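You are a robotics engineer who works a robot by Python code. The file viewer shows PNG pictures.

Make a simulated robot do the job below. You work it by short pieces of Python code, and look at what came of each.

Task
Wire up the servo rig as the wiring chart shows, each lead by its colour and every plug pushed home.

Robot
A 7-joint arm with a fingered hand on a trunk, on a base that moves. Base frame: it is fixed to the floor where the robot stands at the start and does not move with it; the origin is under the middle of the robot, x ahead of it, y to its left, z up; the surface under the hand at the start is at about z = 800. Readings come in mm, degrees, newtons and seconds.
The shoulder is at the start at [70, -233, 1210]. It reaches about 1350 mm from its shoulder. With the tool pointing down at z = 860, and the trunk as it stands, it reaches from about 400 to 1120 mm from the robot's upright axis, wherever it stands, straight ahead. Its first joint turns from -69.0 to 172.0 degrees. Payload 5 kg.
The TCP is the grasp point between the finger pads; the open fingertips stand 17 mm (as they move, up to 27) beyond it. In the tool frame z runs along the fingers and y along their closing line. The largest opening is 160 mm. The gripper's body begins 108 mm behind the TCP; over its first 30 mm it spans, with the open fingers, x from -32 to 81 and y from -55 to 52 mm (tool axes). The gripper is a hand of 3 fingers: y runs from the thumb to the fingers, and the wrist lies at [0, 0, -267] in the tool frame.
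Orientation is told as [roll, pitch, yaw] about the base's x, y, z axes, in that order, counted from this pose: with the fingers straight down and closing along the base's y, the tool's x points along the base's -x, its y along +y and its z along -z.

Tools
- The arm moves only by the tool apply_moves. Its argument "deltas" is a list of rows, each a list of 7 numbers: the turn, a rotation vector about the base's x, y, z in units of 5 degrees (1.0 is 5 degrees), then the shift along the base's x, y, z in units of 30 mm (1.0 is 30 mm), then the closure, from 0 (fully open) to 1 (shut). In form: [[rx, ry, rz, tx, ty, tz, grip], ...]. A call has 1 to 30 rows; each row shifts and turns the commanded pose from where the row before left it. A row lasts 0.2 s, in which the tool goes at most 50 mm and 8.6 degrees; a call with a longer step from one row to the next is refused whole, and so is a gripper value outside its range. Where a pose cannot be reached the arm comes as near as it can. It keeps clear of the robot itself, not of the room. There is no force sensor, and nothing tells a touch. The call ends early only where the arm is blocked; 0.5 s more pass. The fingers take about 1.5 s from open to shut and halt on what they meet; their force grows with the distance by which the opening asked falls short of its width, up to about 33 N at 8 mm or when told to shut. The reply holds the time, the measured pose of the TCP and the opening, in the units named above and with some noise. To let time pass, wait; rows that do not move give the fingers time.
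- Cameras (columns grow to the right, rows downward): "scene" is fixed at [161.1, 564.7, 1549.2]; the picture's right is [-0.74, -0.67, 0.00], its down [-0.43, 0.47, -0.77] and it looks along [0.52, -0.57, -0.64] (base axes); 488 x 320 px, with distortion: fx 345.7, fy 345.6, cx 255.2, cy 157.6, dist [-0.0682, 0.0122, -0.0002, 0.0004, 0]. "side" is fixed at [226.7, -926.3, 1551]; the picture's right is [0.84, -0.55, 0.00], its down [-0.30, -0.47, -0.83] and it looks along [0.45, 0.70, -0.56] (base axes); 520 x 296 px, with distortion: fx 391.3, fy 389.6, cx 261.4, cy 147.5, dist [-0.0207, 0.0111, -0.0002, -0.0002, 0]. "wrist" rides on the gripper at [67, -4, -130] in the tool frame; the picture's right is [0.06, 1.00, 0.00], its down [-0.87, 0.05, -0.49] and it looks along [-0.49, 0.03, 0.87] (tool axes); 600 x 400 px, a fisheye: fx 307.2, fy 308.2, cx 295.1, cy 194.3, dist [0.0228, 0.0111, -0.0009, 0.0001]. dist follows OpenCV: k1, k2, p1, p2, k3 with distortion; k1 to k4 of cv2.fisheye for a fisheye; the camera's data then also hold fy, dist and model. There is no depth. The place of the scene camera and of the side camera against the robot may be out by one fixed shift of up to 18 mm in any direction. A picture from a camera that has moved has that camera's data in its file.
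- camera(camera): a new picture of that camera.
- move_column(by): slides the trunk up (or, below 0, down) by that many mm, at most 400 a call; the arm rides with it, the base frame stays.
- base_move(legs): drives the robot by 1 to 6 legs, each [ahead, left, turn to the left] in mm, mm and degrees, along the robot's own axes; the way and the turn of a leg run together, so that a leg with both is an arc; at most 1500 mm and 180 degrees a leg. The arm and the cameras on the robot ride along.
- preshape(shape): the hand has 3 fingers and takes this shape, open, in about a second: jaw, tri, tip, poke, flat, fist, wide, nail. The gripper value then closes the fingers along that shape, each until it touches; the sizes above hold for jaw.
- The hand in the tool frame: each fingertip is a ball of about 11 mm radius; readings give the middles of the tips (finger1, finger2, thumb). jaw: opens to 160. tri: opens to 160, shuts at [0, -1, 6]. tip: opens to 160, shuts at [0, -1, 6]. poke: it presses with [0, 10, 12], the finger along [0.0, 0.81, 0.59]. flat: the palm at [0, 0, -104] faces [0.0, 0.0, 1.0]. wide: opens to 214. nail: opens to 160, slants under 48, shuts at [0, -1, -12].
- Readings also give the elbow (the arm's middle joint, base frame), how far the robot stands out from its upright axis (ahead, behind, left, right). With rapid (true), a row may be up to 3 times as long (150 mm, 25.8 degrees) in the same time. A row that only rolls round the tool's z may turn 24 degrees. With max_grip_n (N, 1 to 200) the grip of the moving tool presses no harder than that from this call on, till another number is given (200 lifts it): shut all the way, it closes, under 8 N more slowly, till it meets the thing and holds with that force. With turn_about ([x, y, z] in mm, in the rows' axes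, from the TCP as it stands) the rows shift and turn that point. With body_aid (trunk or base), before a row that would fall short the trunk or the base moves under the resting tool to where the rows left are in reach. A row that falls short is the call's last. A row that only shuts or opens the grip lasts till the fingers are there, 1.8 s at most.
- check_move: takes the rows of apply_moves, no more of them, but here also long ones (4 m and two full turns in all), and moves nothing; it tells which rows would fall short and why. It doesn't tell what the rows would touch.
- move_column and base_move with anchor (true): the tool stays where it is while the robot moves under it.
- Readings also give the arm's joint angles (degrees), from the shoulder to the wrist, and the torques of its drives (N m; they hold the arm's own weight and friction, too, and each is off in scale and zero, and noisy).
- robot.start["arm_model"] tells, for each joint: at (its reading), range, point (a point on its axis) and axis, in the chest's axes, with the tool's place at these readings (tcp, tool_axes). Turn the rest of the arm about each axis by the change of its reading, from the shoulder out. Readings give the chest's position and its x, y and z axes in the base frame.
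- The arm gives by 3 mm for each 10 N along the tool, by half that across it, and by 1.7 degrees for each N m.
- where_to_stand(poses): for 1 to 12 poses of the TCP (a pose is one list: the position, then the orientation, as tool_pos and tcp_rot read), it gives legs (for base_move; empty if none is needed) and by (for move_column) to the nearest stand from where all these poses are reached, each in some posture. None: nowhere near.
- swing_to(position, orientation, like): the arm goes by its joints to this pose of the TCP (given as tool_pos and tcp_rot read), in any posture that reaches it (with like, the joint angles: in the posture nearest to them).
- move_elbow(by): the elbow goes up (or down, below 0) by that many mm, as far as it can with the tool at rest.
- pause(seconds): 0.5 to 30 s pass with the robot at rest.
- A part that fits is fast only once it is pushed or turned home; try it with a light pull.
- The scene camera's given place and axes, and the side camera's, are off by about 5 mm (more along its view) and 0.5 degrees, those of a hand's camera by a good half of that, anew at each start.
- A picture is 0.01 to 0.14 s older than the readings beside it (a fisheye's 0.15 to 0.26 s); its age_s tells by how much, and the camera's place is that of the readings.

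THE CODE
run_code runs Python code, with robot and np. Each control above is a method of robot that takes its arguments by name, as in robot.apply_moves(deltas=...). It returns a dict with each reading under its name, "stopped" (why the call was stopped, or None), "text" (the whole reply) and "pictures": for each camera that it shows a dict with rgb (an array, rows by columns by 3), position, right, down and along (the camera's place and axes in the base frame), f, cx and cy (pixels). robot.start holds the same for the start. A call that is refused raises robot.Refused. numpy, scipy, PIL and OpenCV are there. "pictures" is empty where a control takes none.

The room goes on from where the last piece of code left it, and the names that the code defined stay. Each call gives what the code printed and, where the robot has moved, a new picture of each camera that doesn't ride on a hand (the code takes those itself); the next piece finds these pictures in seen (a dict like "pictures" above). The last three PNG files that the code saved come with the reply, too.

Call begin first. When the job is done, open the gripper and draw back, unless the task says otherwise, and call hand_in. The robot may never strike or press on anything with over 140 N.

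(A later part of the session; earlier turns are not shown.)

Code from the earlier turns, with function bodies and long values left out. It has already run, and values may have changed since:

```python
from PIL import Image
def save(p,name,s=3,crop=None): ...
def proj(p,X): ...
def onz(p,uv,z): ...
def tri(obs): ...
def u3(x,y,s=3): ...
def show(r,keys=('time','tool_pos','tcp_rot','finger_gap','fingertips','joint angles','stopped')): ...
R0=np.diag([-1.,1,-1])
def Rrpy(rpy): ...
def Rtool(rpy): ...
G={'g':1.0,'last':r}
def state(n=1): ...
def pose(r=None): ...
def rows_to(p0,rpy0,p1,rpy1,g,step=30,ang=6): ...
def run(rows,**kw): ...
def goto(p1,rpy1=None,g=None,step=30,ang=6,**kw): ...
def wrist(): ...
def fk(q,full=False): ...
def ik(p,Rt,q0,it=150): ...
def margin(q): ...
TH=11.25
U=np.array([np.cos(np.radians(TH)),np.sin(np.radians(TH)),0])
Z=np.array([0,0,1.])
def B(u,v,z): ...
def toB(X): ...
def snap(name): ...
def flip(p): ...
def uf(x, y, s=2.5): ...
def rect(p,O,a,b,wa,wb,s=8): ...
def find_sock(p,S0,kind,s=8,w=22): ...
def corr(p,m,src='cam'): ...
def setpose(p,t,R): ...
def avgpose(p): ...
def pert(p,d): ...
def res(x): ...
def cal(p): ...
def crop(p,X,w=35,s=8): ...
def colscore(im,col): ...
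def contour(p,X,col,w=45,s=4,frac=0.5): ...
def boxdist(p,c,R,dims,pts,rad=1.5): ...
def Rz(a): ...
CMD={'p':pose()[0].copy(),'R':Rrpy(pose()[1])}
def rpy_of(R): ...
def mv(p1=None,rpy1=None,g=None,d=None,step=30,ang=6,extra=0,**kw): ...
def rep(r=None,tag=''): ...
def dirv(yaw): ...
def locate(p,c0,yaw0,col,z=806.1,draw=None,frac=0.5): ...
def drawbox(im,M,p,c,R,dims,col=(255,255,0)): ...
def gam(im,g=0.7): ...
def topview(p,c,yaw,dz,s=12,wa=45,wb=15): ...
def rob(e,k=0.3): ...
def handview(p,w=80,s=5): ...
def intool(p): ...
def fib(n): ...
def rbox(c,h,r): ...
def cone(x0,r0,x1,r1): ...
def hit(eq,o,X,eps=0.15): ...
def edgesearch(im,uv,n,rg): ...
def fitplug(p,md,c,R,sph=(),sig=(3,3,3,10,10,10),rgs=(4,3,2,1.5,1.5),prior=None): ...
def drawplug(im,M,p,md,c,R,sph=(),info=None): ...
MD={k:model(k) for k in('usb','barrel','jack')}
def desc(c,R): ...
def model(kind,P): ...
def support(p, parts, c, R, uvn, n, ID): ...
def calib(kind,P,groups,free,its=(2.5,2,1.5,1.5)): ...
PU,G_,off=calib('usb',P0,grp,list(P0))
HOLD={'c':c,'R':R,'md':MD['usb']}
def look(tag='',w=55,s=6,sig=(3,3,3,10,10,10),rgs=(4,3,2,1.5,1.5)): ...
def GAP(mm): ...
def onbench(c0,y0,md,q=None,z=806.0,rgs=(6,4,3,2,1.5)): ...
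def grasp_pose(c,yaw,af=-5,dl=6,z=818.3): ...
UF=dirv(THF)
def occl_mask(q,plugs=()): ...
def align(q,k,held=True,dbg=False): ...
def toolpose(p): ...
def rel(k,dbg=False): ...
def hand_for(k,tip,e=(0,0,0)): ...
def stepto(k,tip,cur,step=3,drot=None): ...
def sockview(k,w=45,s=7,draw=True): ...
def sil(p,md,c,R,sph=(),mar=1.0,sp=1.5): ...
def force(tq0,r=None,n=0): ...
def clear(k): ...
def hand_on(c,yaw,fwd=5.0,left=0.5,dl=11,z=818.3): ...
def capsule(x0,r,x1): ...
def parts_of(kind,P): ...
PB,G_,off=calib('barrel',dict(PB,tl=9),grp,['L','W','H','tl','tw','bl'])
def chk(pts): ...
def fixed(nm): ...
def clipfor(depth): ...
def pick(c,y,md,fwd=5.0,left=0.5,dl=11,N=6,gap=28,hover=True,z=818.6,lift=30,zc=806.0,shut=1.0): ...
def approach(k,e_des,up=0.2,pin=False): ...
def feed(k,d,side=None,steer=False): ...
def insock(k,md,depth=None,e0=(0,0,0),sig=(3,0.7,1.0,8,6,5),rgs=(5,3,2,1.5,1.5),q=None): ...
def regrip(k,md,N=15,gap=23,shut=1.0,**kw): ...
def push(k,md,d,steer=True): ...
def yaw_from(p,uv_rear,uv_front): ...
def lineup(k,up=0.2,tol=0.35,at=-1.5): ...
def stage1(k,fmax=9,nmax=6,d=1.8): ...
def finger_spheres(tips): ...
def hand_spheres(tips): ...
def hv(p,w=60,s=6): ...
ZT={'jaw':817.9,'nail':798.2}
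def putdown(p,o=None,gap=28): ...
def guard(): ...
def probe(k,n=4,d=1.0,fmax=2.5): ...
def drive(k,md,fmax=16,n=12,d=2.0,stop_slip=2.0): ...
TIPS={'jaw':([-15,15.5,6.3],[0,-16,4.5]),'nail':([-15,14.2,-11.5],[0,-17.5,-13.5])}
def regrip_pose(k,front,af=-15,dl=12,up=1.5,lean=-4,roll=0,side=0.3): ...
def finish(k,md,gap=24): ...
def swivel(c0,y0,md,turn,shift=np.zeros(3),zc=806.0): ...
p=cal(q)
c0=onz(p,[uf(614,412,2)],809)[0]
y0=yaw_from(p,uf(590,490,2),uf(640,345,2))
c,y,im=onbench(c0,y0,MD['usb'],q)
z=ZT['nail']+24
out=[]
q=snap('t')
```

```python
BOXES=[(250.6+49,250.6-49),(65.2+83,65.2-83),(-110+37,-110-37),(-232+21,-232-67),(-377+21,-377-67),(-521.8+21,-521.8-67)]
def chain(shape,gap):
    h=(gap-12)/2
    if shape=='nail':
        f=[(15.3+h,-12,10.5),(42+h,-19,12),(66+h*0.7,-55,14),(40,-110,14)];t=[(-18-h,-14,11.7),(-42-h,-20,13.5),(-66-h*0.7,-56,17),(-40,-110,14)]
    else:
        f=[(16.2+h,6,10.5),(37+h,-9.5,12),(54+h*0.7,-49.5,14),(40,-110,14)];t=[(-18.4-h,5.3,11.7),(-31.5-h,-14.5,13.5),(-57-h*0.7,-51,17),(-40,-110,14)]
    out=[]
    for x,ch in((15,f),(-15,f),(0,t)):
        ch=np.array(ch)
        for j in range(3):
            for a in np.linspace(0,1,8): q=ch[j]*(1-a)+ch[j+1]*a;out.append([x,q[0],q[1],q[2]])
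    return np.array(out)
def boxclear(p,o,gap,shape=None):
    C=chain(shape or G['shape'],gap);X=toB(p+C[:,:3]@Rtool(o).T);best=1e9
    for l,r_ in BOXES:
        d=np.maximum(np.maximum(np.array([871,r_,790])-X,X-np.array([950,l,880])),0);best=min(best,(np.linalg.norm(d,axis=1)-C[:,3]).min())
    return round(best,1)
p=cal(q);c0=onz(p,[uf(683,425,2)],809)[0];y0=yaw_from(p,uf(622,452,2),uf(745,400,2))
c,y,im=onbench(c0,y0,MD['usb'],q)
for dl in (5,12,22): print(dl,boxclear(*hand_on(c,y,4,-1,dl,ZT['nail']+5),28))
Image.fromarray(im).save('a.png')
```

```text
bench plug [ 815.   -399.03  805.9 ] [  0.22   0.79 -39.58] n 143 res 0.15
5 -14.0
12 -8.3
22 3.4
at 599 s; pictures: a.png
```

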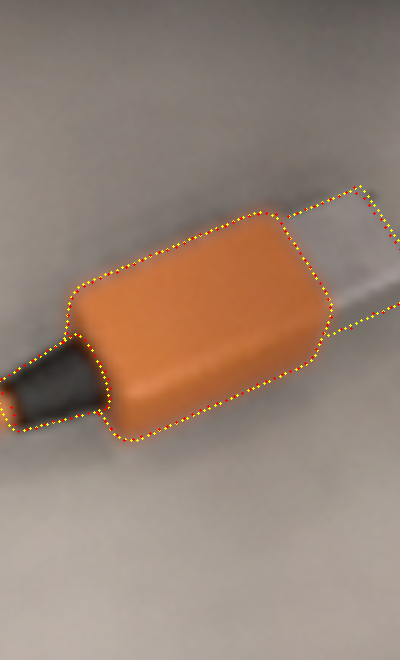

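```python
cl=boxclear(*hand_on(c,y,12.5,-5,20,ZT['nail']),26);print(cl)
if cl>3:
    gp,go=hand_on(c,y,12.5,-5,20,ZT['nail']);mv(gp+[0,0,60]-U*5,go,GAP(26))
    out=pick(c,y,MD['usb'],fwd=12.5,left=-5,dl=20,hover=True,lift=16,N=8,z=ZT['nail'],shut=GAP(4),gap=26)
    Image.fromarray(np.hstack(out)).save('a.png');save(flip(G['q']),'b.png',2)
```

```text
9.6
bench plug [ 814.89 -399.31  805.98] [  0.42   0.06 -39.85] n 159 res 0.14
bench plug [ 814.13 -398.89  805.99] [  0.29   0.39 -39.82] n 181 res 0.13
bench plug [ 815.22 -398.39  806.03] [  0.16   0.3  -39.85] n 186 res 0.16
before closing fwd,left,up [13.05 -5.26  6.94] rpy [  0.22   0.49 -20.32] z 799.0
closed t 608.1 fwd,left,up [12.54 -3.91  6.84] rpy [ -1.26   2.58 -21.13] n 54 res 0.23 gap 8.5 [[15.2, 12.0, -13.0], [-14.8, 14.2, -12.4], [0.1, -16.3, -13.5]]
lifted t 612.0 fwd,left,up [13.15 -4.16  6.55] rpy [ -1.36  -0.11 -22.17] n 45 res 0.29 gap 8.5 [[15.2, 12.0, -13.0], [-14.8, 14.2, -12.4], [0.1, -16.3, -13.5]]
at 612 s; pictures: scene, side, a.png, b.png
```

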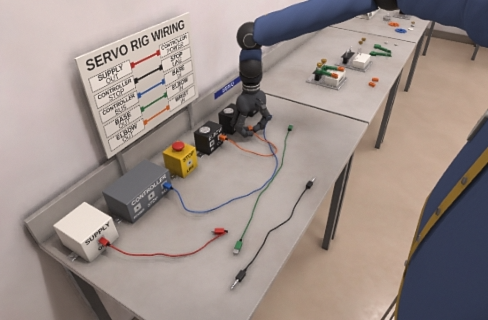

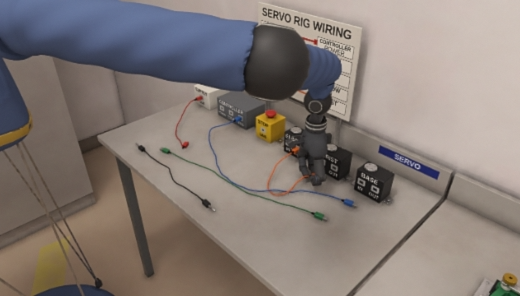

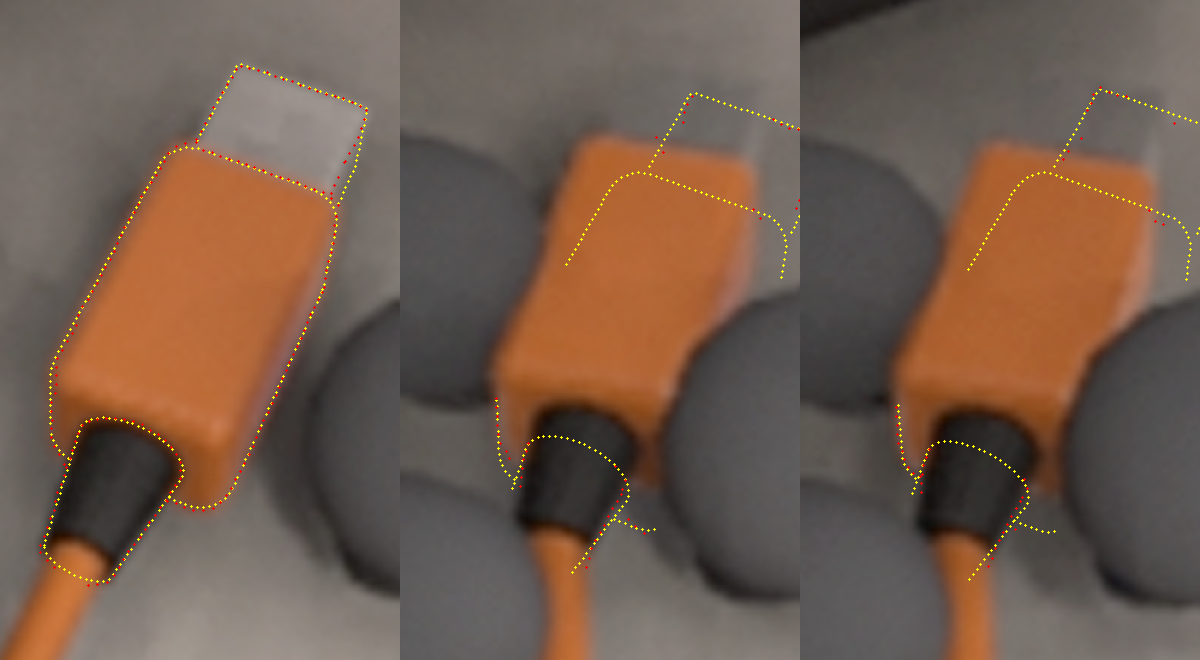

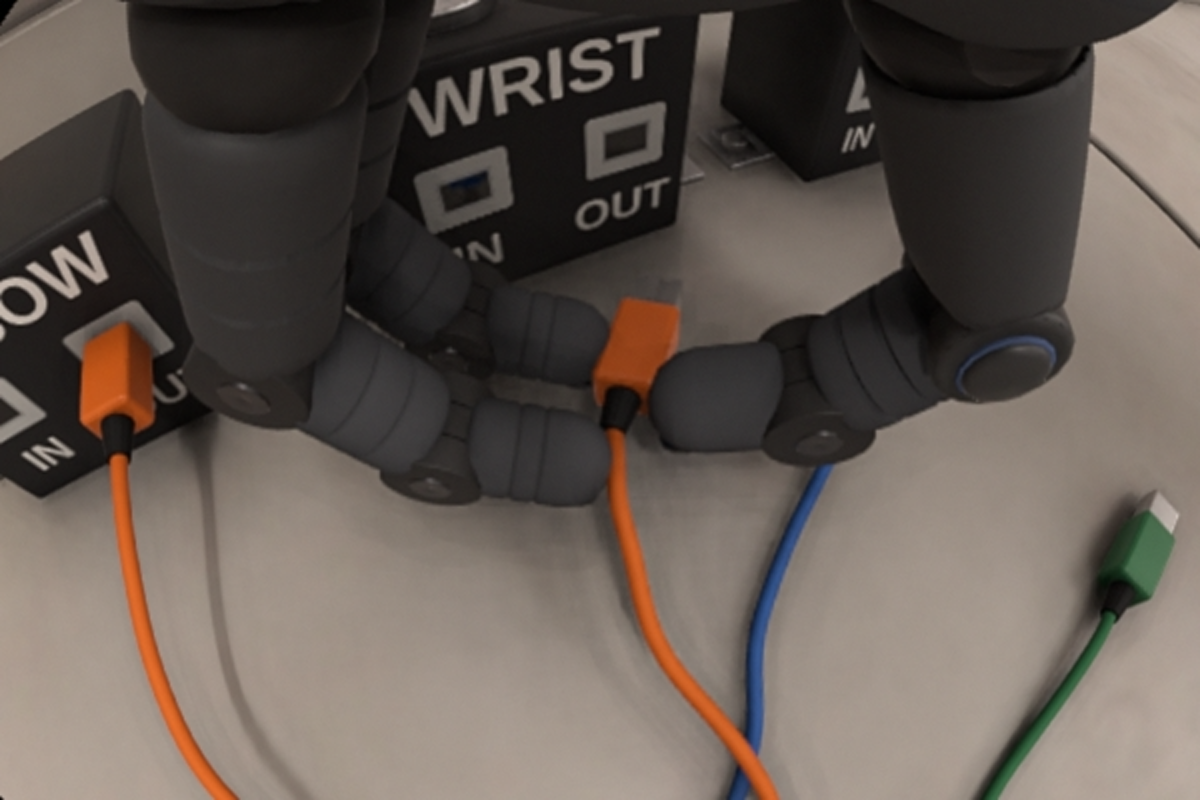

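```python
def relook(q=None,sig=(3,3,0.5,6,6,6)):
    q=q or snap('t');G['q']=q;qt=intool(q);sph=finger_spheres(q['tips']);best=None;c0,R0_=HOLD['c'],HOLD['R']
    for df in(-2,0,2):
        for dy in(-7,0,7):
          for dl in (-1.5,1.5):
            c,R,info=fitplug(qt,HOLD['md'],c0+R0@[df,dl,0],R0@Rz(dy)@R0@R0_,sph,sig=sig,rgs=(5,3,1.5))
            X,n,ID=sil(qt,HOLD['md'],c,R,sph);d,w=edgesearch(q['rgb'].astype(np.float32),proj(qt,c+X@R.T),n,1.5);sc=(w*np.exp(-(d/0.7)**2)).mean()
            if best is None or sc>best[0]: best=(sc,c,R)
    c,R,info=fitplug(qt,HOLD['md'],best[1],best[2],sph,sig=sig,rgs=(2,1.5,1.5),prior=(np.r_[best[1][:2],c0[2]],best[2]));HOLD['c'],HOLD['R']=c,R
    print('relook',round(best[0],2),*desc(c,R),'n',info['n'],'res',round(info['res'],2),'gap',G['last']['finger_gap'])
    im,M=hv(q,55,6);im=gam(im);drawplug(im,M,qt,HOLD['md'],c,R,sph,info);return np.ascontiguousarray(im[::-1,::-1][:,130:-130])
HOLD['c']=R0@[14,-3,7.0];HOLD['R']=R0@Rrpy([-3,2,-14]);out=[relook(G['q'])]
mv(B(790,-380,822),[0,0,TH+13],step=5,ang=3);out.append(relook())
Image.fromarray(np.hstack(out)).save('a.png');save(flip(G['q']),'b.png',2)
```

```text
relook 0.65 fwd,left,up [15.95 -2.79  7.54] rpy [ -3.72   4.09 -12.78] n 105 res 0.2 gap 8.5
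relook 0.86 fwd,left,up [15.54 -2.7   7.99] rpy [ -5.56   4.6  -12.68] n 122 res 0.15 gap 8.5
at 616 s; pictures: scene, side, a.png, b.png
```

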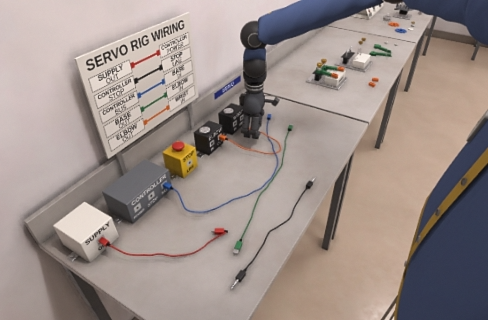

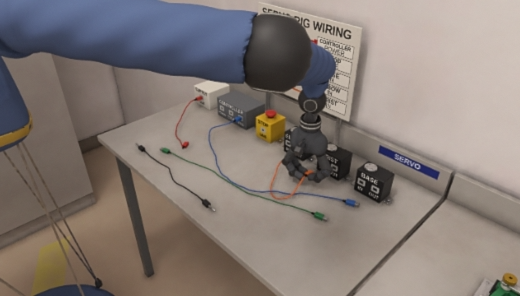

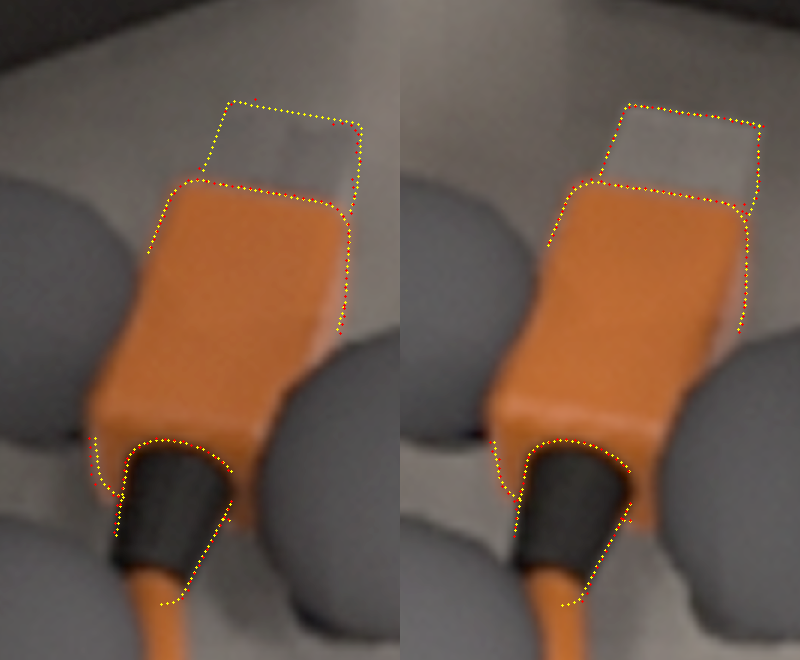

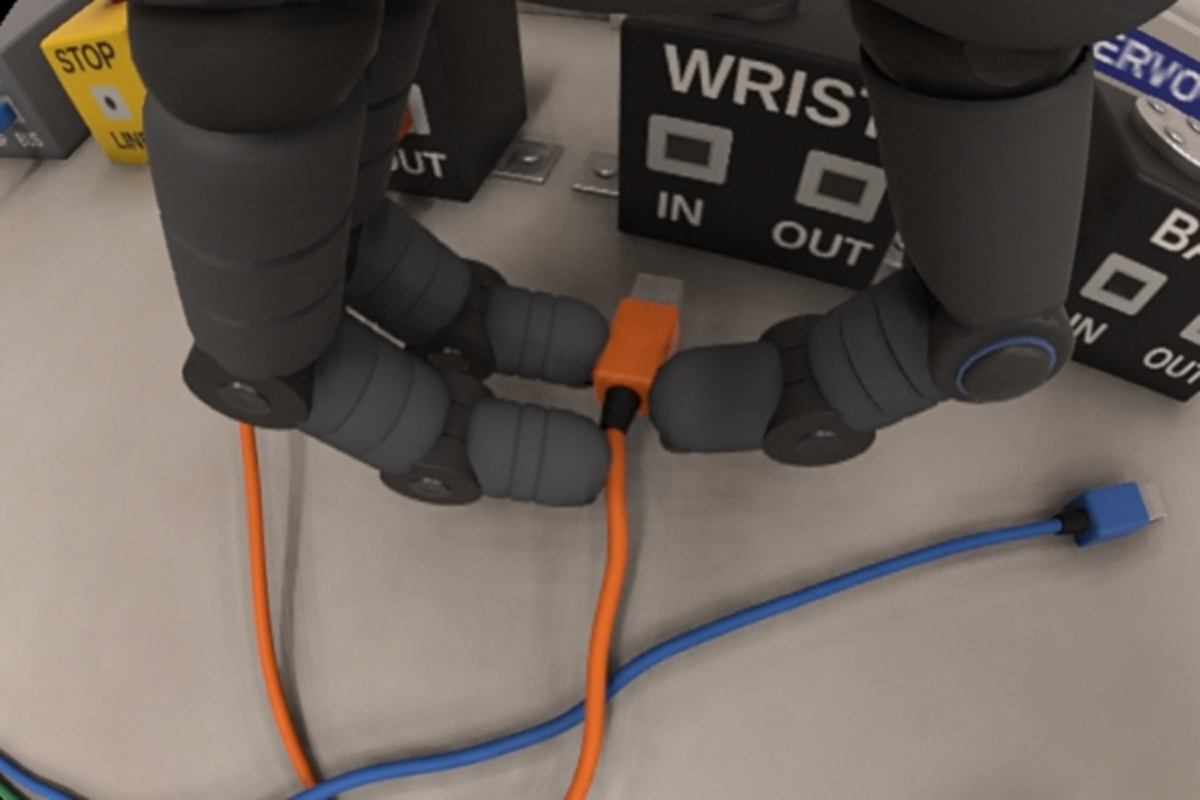

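```python
HOLD['gap0']=G['last']['finger_gap']
out=approach('wrin',[0,0,0],up=0.1)
out=out[:1]+[lineup('wrin',up=0.1,tol=0.25,at=-1.5)];guard()
out+=probe('wrin',fmax=2.2)[-2:]
Image.fromarray(np.hstack(out)).save('a.png')
```

```text
t 618.2 fwd,left,up [15.39 -2.7   8.09] rpy [ -4.94   4.65 -12.67] n 117 res 0.16 gap 8.5 [[15.2, 12.0, -13.0], [-14.8, 14.2, -12.4], [0.1, -16.3, -13.5]]
hand [ 818.09 -376.77  832.25] [ 3.82 -5.6  23.41]
 t 619.9 fwd,left,up [15.33 -2.69  8.34] rpy [ -5.2    4.23 -12.7 ] n 88 res 0.15 gap 8.5 [[15.2, 12.0, -13.0], [-14.8, 14.2, -12.4], [0.1, -16.3, -13.5]]
   tip(fwd,left,up) [-15.01  -0.37   0.59] rpy [-0.51 -0.89  0.08] | hand-cmd [-0.85 -0.46 -0.26] al [ 0.35 -0.47 -0.1 ] 0.15 28882 tq [37.16, 6.92, 20.59, -2.34, 1.27, 0.49, -0.69]
 t 622.2 fwd,left,up [15.22 -2.72  8.54] rpy [ -5.7    4.17 -12.81] n 88 res 0.18 gap 8.5 [[15.2, 12.0, -13.0], [-14.8, 14.2, -12.4], [0.1, -16.3, -13.5]]
   tip(fwd,left,up) [-4.65  0.08  0.42] rpy [-0.85 -0.27 -0.08] | hand-cmd [-0.41 -0.28 -0.05] al [-0.17  0.54  0.19] 0.15 22961 tq [40.08, 7.2, 19.46, -2.78, 1.17, 0.52, -0.86]
 t 623.3 fwd,left,up [15.12 -2.67  8.68] rpy [ -4.56   4.29 -12.59] n 87 res 0.13 gap 8.5 [[15.2, 12.0, -13.0], [-14.8, 14.2, -12.4], [0.1, -16.3, -13.5]]
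   tip(fwd,left,up) [-1.98 -0.38  0.42] rpy [ 0.36 -0.1   0.13] | hand-cmd [-0.28 -0.76  0.23] al [-0.48  0.75 -1.02] 0.16 20766 tq [38.46, 7.49, 19.56, -2.64, 1.04, 0.6, -0.75]
 t 624.8 fwd,left,up [15.06 -2.66  8.78] rpy [ -4.39   4.38 -12.6 ] n 87 res 0.16 gap 8.5 [[15.2, 12.0, -13.0], [-14.8, 14.2, -12.4], [0.1, -16.3, -13.5]]
   tip(fwd,left,up) [-2.06 -0.34  0.4 ] rpy [ 0.54 -0.01  0.13] | hand-cmd [-0.29 -0.69  0.15] al [-0.39  0.79 -1.09] 0.16 20841 tq [39.23, 8.07, 20.51, -2.68, 1.14, 0.55, -0.75]
 t 626.0 fwd,left,up [14.91 -2.71  8.96] rpy [ -5.49   4.55 -12.73] n 89 res 0.14 gap 8.5 [[15.2, 12.0, -13.0], [-14.8, 14.2, -12.4], [0.1, -16.3, -13.5]]
   tip(fwd,left,up) [-1.68  0.24 -0.52] rpy [-0.51  0.15  0.17] | hand-cmd [-0.32 -0.41 -0.57] al [-0.64  0.4   0.1 ] 0.16 21256 tq [40.01, 7.6, 20.49, -3.68, 1.26, 0.62, -0.89]
 t 627.0 fwd,left,up [14.86 -2.68  9.03] rpy [ -5.21   4.65 -12.63] n 88 res 0.12 gap 8.5 [[15.2, 12.0, -13.0], [-14.8, 14.2, -12.4], [0.1, -16.3, -13.5]]
   tip(fwd,left,up) [-1.38  0.12  0.71] rpy [-0.25  0.23  0.28] | hand-cmd [-0.14 -0.35  0.01] al [-0.13 -0.7  -0.2 ] 0.16 20053 tq [38.09, 8.85, 20.51, -2.2, 1.31, 0.67, -0.85]
 t 627.9 fwd,left,up [14.83 -2.66  9.06] rpy [ -5.14   4.66 -12.59] n 87 res 0.14 gap 8.5 [[15.2, 12.0, -13.0], [-14.8, 14.2, -12.4], [0.1, -16.3, -13.5]]
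   tip(fwd,left,up) [-1.07  0.06 -0.1 ] rpy [-0.14  0.26  0.27] | hand-cmd [ 0.32 -0.29 -0.2 ] al [0.47 0.01 0.09] 0.16 21166 tq [39.82, 7.85, 20.29, -3.25, 1.2, 0.69, -0.79]
 t 628.7 fwd,left,up [14.8  -2.65  9.09] rpy [ -4.7    4.74 -12.55] n 87 res 0.13 gap 8.5 [[15.2, 12.0, -13.0], [-14.8, 14.2, -12.4], [0.1, -16.3, -13.5]]
   tip(fwd,left,up) [-1.06  0.04 -0.09] rpy [0.29 0.34 0.31] | hand-cmd [-0.64 -0.32 -0.18] al [0.44 0.09 0.1 ] 0.16 21157 tq [39.04, 7.3, 20.84, -2.99, 1.12, 0.67, -0.9]
   F [-0.14  0.09  0.96] finger,thumb [-29.26 -37.07]
 t 629.9 fwd,left,up [14.9  -2.63  9.14] rpy [ -4.97   3.17 -12.2 ] n 89 res 0.12 gap 8.5 [[15.2, 12.0, -13.0], [-14.8, 14.2, -12.4], [0.1, -16.3, -13.5]]
   tip(fwd,left,up) [ 0.32 -0.12 -0.14] rpy [ 0.01 -1.23  0.5 ] | hand-cmd [-0.34 -0.59 -0.95] al [-0.13 -0.09  0.02] 0.16 20345 tq [39.52, 8.24, 19.48, -2.65, 1.13, 0.61, -0.72]
   F [-0.03 -0.14  0.4 ] finger,thumb [-27.94 -35.77]
 t 631.4 fwd,left,up [14.78 -2.53  9.12] rpy [ -5.3    3.4  -11.85] n 87 res 0.1 gap 8.5 [[15.2, 12.0, -13.0], [-14.8, 14.2, -12.4], [0.1, -16.3, -13.5]]
   tip(fwd,left,up) [ 0.73 -0.15 -0.09] rpy [-0.35 -1.03  0.88] | hand-cmd [-0.8  -0.85 -0.79] al [-0.31 -0.07 -0.18] 0.16 19953 tq [39.12, 7.9, 20.78, -3.05, 1.44, 0.36, -0.62]
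   F [ 1.17 -0.42  0.01] finger,thumb [-27.41 -35.24]
 t 632.9 fwd,left,up [14.62 -2.48  9.15] rpy [ -5.54   3.63 -11.86] n 87 res 0.12 gap 8.5 [[15.2, 12.0, -13.0], [-14.8, 14.2, -12.4], [0.1, -16.3, -13.5]]
   tip(fwd,left,up) [ 1.55 -0.03 -0.05] rpy [-0.66 -0.85  0.86] | hand-cmd [-0.81 -0.74 -0.71] al [-0.58  0.04 -0.27] 0.17 19104 tq [40.95, 7.98, 20.76, -3.11, 1.53, 0.43, -0.85]
   F [ 1.14 -0.31  1.65] finger,thumb [-26.42 -34.26]
at 633 s; pictures: scene, side, a.png
```

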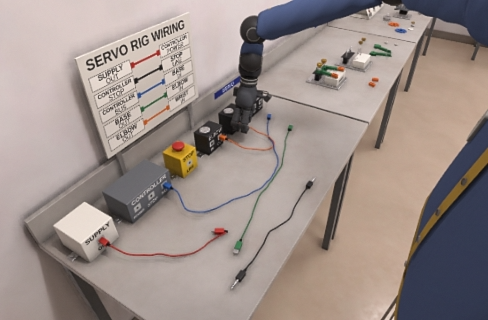

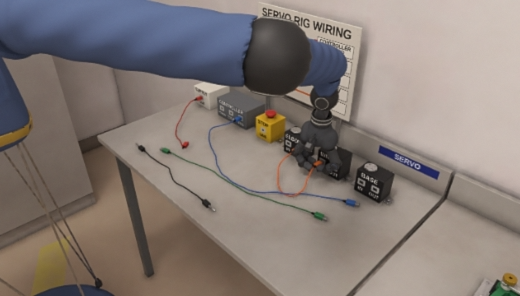

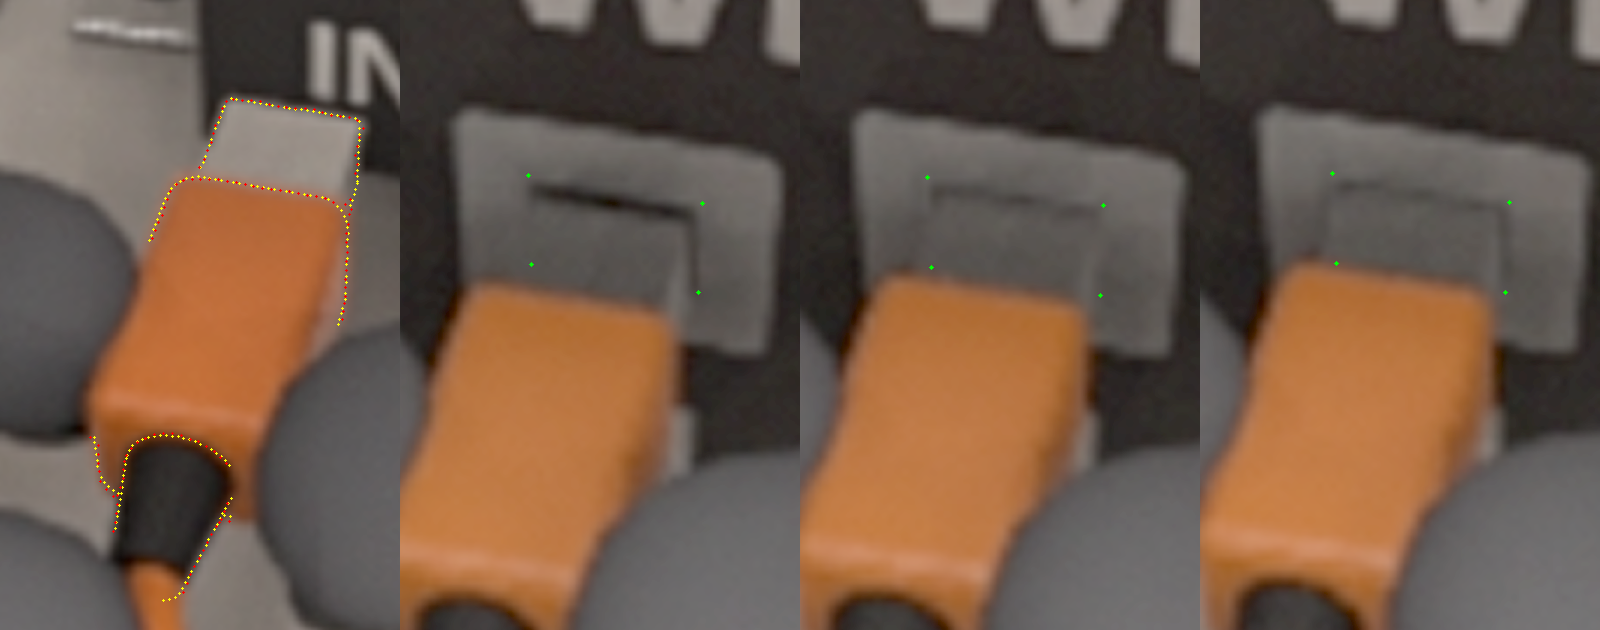

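```python
import inspect
G['depth']=G['tip'][0]
out=drive('wrin',MD['usb'])
Image.fromarray(np.hstack(out)).save('a.png')
```

```text
in wrin depth 1.47 front -9.67 [-0.06  0.04] rpy [-0.72 -0.85  0.92] n 88 res 0.12 h-c [-0.8  -0.77 -0.68] gap 8.5 F [ 1.6 -0.1 -0.3] tips [[-26.4, 15.6, 4.0], [-34.2, -17.4, 1.6]]
in wrin depth 2.61 front -8.54 [ 0.19 -0.03] rpy [-0.58 -0.64 -0.12] n 87 res 0.11 h-c [-1.4  -0.2  -0.73] gap 8.5 F [2.6 0.4 1.1] tips [[-25.0, 16.4, 4.2], [-32.8, -16.5, 1.8]]
in wrin depth 5.07 front -6.08 [0.24 0.04] rpy [-1.93 -0.57 -0.47] n 87 res 0.13 h-c [-0.36  0.25 -0.69] gap 8.1 F [ 1.2 -0.   0.8] tips [[-22.0, 16.9, 4.4], [-29.8, -16.1, 2.0]]
in wrin depth 5.94 front -5.21 [ 0.08 -0.04] rpy [-2.74 -0.55  0.81] n 81 res 0.15 h-c [-1.09 -0.45 -0.27] gap 7.7 F [3.3 0.2 1. ] tips [[-20.9, 16.0, 4.4], [-28.5, -17.0, 2.5]]
in wrin depth 6.12 front -5.02 [ 0.1  -0.05] rpy [-2.41 -1.07  1.58] n 79 res 0.12 h-c [-2.41 -1.16 -0.67] gap 7.7 F [7.1 0.1 0.3] tips [[-20.2, 15.6, 4.1], [-27.9, -17.4, 2.3]]
in wrin depth 7.21 front -3.94 [-0.13 -0.02] rpy [-2.24 -1.43  1.92] n 78 res 0.12 h-c [-2.9  -2.04 -1.01] gap 7.7 F [8.7 0.  0.6] tips [[-18.7, 15.3, 4.0], [-26.3, -17.7, 2.2]]
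stop: slip 2.3 home 0
at 645 s; pictures: scene, side, a.png
```

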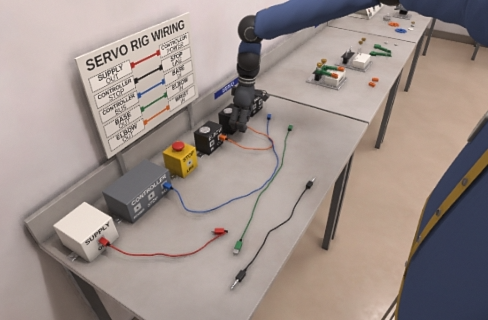

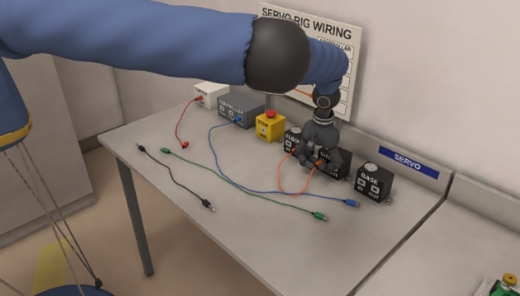

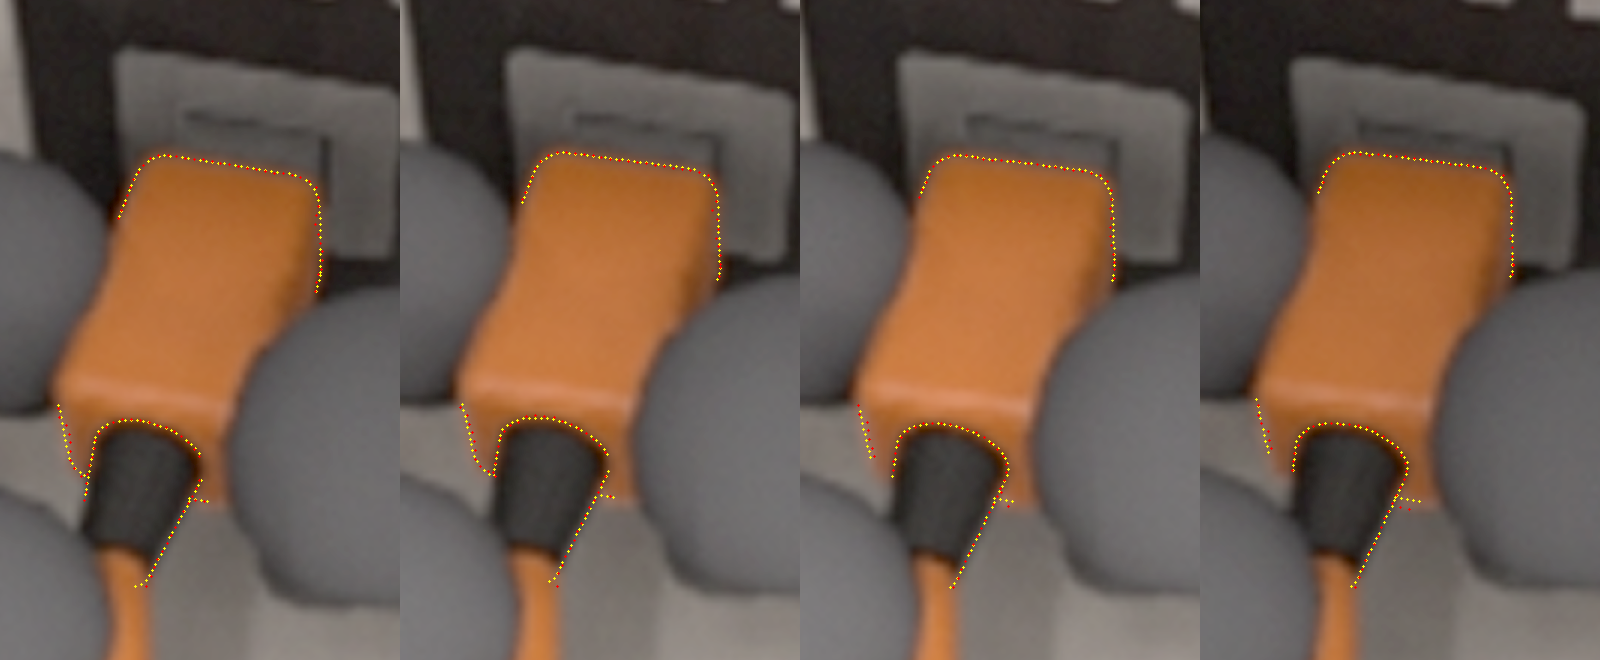

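```python
mv(d=-UF*2.0)
out=regrip('wrin',MD['usb'],N=14,af=-15.5)
print(boxclear(G['t'],rpy_of(G['Rt']@R0),G['last']['finger_gap']))
Image.fromarray(np.hstack(out)).save('a.png')
```

```text
in wrin depth 6.97 front -4.18 [0.11 0.05] rpy [-1.99 -1.09  0.92] n 151 res 0.14 h-c [ 0.04 -0.72 -0.79] gap 22.7 F [-0.  0.  1.] tips [[-18.7, 24.6, 3.4], [-23.3, -23.3, 0.8]]
in wrin depth 6.97 front -4.18 [0.05 0.05] rpy [-0.74 -1.48  0.74] n 150 res 0.15 h-c [-0.28 -0.15 -0.6 ] gap 22.7 F [-0.4 -0.9  1.7] tips [[-21.3, 25.8, -0.2], [-26.7, -22.1, 1.4]]
in wrin depth 7.03 front -4.12 [0.05 0.02] rpy [-0.52 -1.42  0.73] n 150 res 0.14 h-c [-0.53  0.44 -0.36] gap 22.7 F [-0.5 -0.3  2.3] tips [[-21.2, 25.8, -0.1], [-26.6, -22.1, 1.4]]
in wrin depth 6.91 front -4.24 [-0.04 -0.03] rpy [-0.63 -2.31  4.2 ] n 92 res 0.12 h-c [-0.33  0.03 -1.11] gap 3.4 F [ 1.6  0.2 -1.4] tips [[-19.0, 14.2, 1.4], [-27.6, -19.0, 1.1]]
5.8
at 653 s; pictures: scene, side, a.png
```

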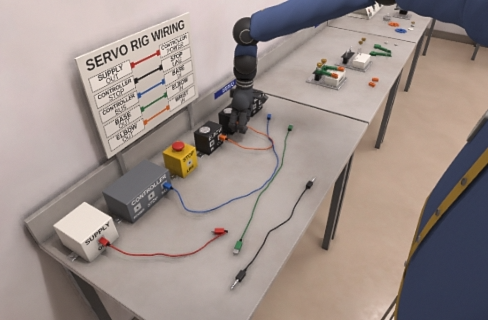

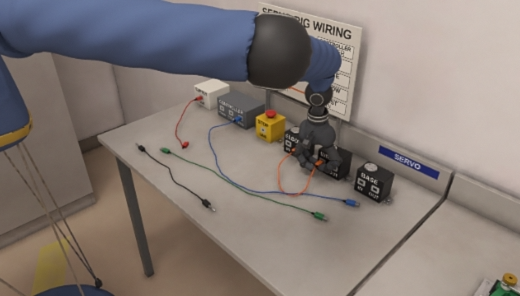

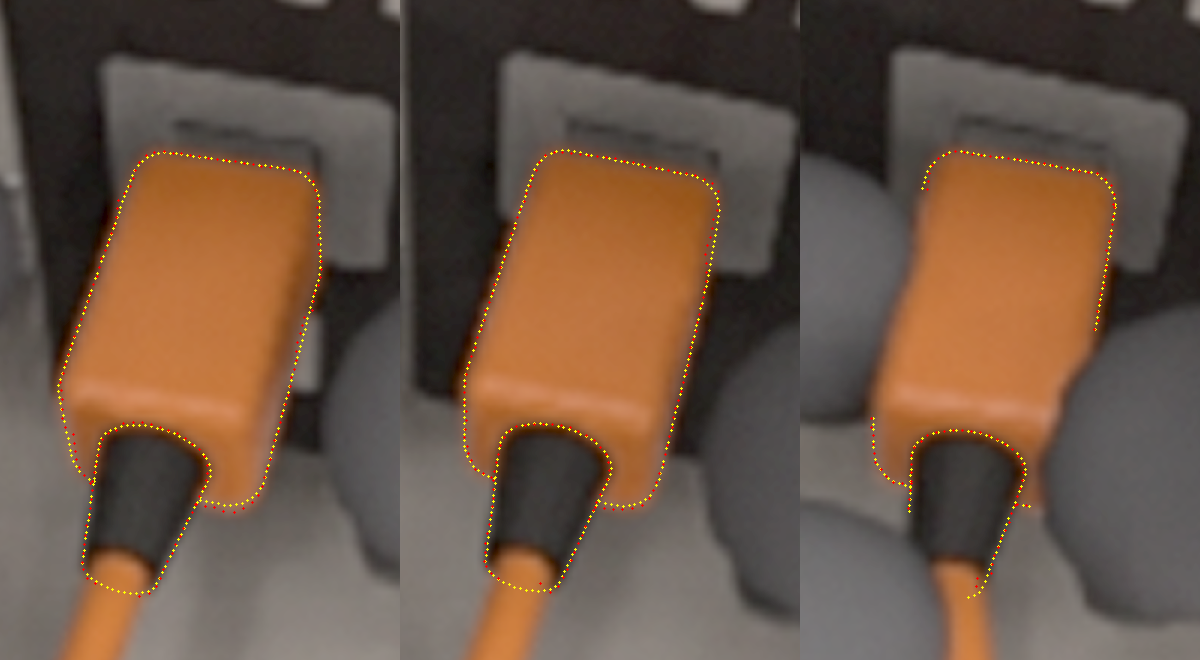

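```python
out=drive('wrin',MD['usb'],fmax=19,stop_slip=2.5)
Image.fromarray(np.hstack(out)).save('a.png')
```

```text
in wrin depth 6.85 front -4.30 [-0.05 -0.02] rpy [-0.23 -2.18  4.1 ] n 94 res 0.14 h-c [-0.34  0.07 -1.12] gap 3.1 F [ 1.7  0.5 -1.3] tips [[-19.0, 14.2, 1.4], [-27.6, -18.9, 1.1]]
in wrin depth 6.92 front -4.22 [-0.02 -0.03] rpy [-1.11 -1.07  3.58] n 79 res 0.15 h-c [-2.04 -0.42 -1.11] gap 2.9 F [ 6.8  1.  -1. ] tips [[-18.0, 15.0, 1.0], [-28.2, -17.4, 1.9]]
in wrin depth 6.90 front -4.25 [ 0.01 -0.  ] rpy [-1.15 -0.89  2.95] n 78 res 0.16 h-c [-3.81 -0.83 -1.45] gap 2.9 F [10.9  1.4 -1.5] tips [[-17.8, 15.4, 0.9], [-28.0, -17.0, 1.9]]
in wrin depth 9.72 front -1.43 [ 0.03 -0.07] rpy [-0.17 -0.57  1.77] n 74 res 0.13 h-c [-3.17 -0.88 -1.39] gap 2.9 F [8.4 2.1 0.6] tips [[-16.4, 14.5, 1.8], [-25.4, -16.2, 2.1]]
in wrin depth 10.97 front -0.18 [ 0.09 -0.05] rpy [-0.89  0.16  1.87] n 74 res 0.11 h-c [-3.67 -1.44 -1.43] gap 2.9 F [9.1 1.9 0.1] tips [[-14.9, 14.6, 1.9], [-23.9, -16.2, 2.3]]
in wrin depth 11.10 front -0.04 [ 0.13 -0.  ] rpy [-1.08  0.43  1.34] n 77 res 0.17 h-c [-5.23 -1.89 -1.41] gap 2.9 F [14.6  1.9 -0.4] tips [[-14.4, 14.8, 1.9], [-23.5, -15.9, 2.3]]
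in wrin depth 11.21 front 0.06 [0.22 0.01] rpy [-0.64  0.01  0.43] n 76 res 0.17 h-c [-7.12 -1.81 -1.35] gap 3.2 F [18.4  3.3 -1.4] tips [[-14.3, 15.3, 1.8], [-23.4, -15.4, 2.2]]
stop: slip 1.2 home 3
at 661 s; pictures: scene, side, a.png
```

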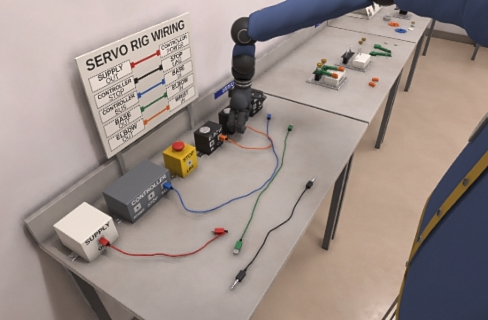

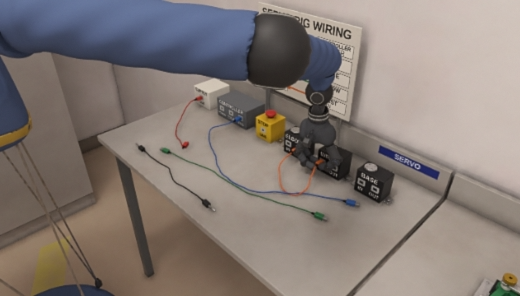

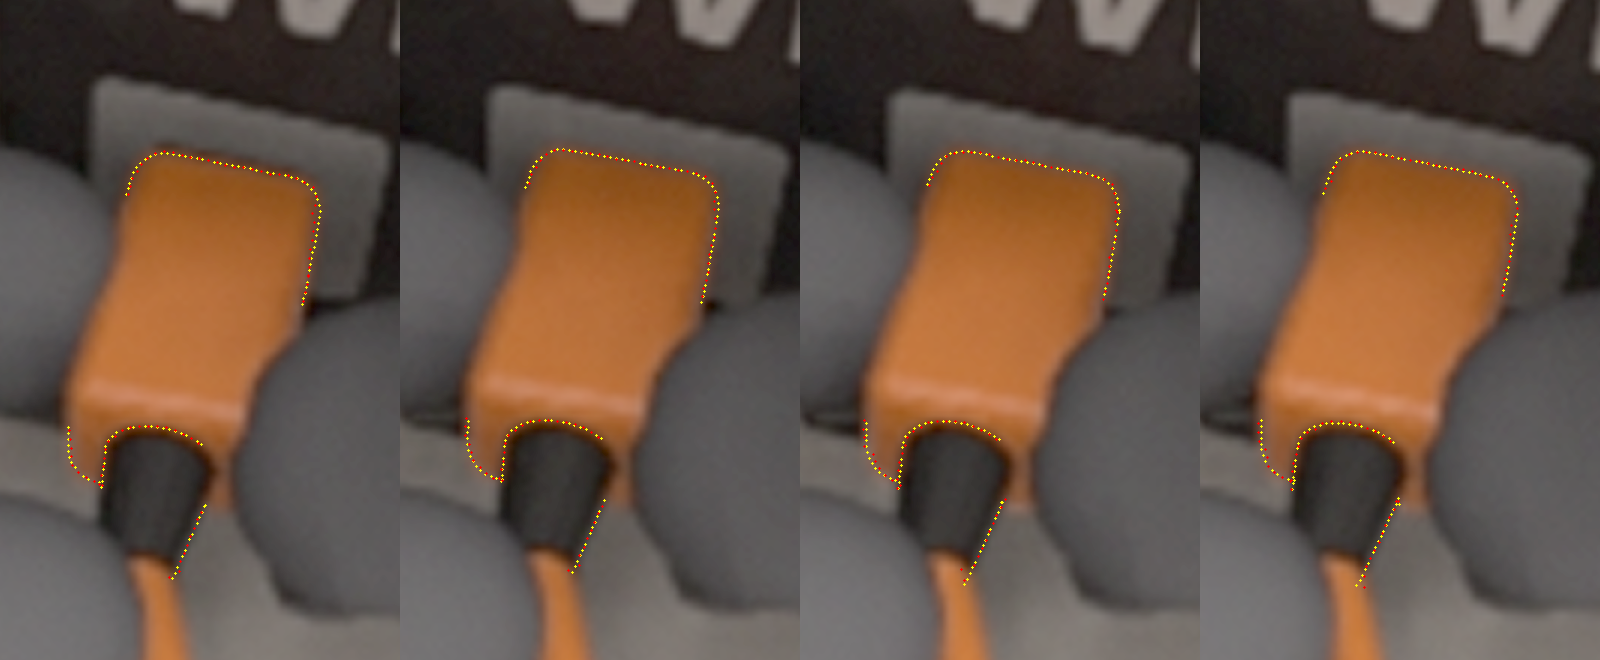

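```python
out=finish('wrin',MD['usb'])
Image.fromarray(np.hstack(out)).save('a.png')
print(toB(CMD['p']),rpy_of(CMD['R']))
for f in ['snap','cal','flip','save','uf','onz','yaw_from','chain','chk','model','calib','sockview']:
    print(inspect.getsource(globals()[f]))
print(PU,PB,TIPS,BOXES)
```

```text
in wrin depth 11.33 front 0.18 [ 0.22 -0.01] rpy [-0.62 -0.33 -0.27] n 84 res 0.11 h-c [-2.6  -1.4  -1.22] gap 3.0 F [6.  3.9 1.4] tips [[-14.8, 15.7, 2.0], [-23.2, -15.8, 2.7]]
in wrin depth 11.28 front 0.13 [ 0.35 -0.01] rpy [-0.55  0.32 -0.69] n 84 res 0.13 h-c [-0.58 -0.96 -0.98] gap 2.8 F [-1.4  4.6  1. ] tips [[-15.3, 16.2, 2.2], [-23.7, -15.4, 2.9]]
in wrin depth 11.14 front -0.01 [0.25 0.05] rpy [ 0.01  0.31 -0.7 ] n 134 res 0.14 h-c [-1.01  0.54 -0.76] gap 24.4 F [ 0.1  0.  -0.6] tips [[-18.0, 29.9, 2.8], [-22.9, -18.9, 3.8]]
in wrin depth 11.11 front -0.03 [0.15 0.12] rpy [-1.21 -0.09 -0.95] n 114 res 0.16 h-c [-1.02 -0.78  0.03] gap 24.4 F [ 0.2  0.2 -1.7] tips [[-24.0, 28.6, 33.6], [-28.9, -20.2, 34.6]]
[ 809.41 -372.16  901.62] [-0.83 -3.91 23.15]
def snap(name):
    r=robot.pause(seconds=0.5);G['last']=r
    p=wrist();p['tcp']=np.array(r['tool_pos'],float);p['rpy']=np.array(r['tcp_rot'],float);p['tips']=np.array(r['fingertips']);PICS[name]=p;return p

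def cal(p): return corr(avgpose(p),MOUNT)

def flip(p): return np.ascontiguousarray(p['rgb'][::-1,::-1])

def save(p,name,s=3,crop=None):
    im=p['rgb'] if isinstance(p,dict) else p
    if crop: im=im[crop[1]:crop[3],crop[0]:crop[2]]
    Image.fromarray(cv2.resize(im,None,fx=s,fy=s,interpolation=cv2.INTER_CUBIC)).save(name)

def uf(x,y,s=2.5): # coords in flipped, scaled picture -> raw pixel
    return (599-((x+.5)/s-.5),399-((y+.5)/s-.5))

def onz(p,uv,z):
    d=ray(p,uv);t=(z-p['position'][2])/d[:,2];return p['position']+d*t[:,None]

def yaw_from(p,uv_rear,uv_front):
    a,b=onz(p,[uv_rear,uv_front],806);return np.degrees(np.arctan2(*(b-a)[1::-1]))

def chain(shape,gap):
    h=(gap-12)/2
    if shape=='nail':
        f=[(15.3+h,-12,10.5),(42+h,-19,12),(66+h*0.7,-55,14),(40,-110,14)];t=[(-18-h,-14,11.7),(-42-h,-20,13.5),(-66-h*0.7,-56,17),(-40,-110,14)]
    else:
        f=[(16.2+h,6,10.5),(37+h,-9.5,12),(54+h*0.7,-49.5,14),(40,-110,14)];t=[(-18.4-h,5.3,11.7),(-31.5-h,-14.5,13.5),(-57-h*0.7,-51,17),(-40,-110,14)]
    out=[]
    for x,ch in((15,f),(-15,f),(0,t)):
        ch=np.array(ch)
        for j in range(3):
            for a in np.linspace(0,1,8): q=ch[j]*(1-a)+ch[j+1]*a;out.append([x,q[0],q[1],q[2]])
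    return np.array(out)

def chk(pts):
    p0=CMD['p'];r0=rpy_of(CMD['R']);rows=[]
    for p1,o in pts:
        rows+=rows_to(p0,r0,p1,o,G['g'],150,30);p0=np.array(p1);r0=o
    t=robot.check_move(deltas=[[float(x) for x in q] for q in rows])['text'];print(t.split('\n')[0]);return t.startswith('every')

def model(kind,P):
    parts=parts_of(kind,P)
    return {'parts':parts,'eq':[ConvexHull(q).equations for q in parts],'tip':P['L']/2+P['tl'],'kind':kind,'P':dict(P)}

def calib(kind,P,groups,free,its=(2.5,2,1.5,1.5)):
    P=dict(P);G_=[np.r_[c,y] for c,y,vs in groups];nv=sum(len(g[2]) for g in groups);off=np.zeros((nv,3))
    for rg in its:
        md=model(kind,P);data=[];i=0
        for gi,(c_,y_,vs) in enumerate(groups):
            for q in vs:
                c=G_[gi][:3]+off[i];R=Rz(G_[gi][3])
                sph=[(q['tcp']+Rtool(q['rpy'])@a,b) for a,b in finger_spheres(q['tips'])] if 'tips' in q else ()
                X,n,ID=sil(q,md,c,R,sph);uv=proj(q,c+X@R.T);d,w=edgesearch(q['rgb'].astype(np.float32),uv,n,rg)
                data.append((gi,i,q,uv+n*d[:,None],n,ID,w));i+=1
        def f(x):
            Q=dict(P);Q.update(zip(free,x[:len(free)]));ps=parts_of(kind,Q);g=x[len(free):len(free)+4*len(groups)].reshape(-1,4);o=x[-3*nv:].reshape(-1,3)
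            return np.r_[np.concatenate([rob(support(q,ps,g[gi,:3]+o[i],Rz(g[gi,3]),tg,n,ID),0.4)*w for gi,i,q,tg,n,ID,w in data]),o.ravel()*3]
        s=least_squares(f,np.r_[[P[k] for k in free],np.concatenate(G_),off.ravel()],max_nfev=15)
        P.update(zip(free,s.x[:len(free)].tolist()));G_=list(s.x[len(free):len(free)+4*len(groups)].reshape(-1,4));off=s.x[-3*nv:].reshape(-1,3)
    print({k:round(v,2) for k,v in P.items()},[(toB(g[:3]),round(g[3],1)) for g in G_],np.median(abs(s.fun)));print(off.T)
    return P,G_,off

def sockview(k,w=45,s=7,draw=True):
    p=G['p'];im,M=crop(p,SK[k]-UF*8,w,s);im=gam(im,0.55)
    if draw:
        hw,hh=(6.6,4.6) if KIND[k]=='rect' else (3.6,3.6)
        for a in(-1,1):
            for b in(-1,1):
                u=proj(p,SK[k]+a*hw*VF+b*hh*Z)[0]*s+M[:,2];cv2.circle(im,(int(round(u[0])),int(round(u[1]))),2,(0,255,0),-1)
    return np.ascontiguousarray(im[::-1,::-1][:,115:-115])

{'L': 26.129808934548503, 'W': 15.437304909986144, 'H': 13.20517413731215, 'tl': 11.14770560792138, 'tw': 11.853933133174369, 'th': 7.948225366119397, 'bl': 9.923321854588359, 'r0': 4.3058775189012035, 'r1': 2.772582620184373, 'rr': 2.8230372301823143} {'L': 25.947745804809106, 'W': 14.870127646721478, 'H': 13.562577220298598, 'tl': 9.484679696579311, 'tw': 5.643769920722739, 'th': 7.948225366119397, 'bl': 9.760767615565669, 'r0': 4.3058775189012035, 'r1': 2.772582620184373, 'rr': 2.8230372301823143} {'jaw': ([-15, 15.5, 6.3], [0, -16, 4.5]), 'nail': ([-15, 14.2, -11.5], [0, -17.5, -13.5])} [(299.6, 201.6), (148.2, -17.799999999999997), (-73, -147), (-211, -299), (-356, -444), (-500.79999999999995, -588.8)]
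at 668 s; pictures: scene, side, a.png
```

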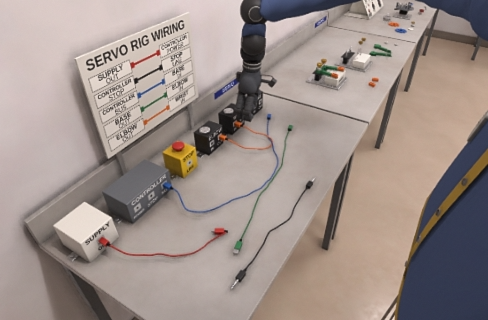

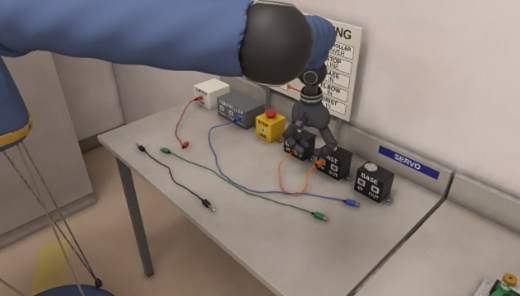

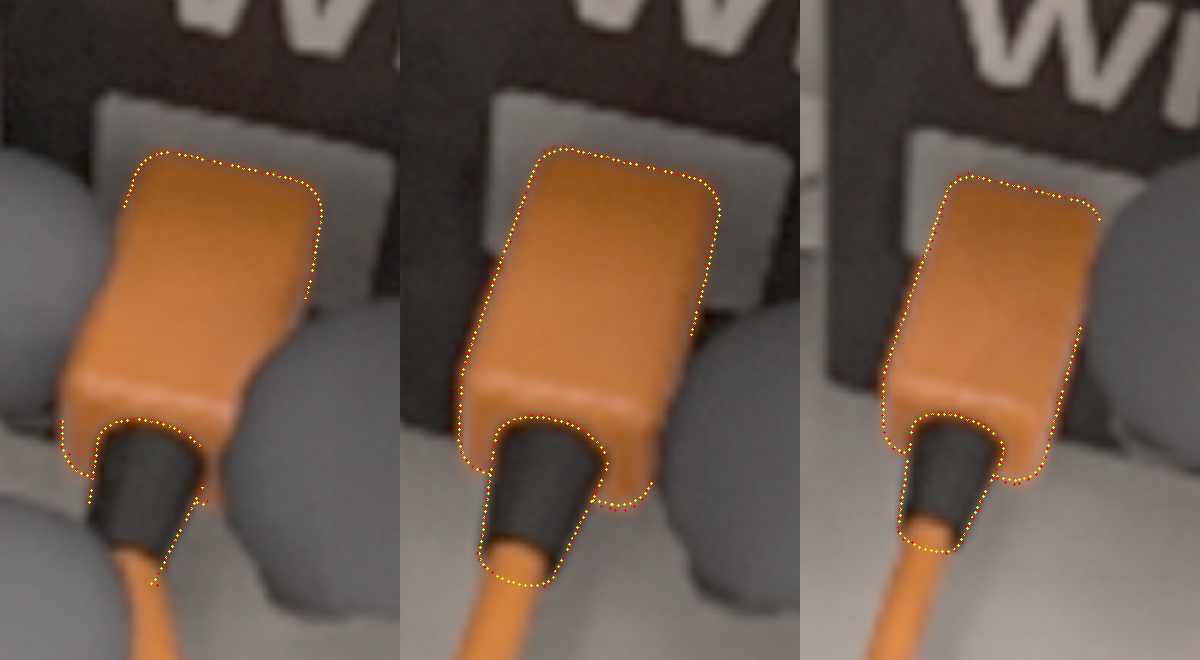

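```python
mv(B(700,-300,1000),[0,0,11],GAP(60),ang=8)
q=snap('ov1');save(flip(q),'a.png',2.5)
mv(B(690,-470,900),[0,0,-50],GAP(40),ang=8)
q=snap('ov2');save(flip(q),'b.png',2.5)
```

```text
at 673 s; pictures: scene, side, a.png, b.png
```

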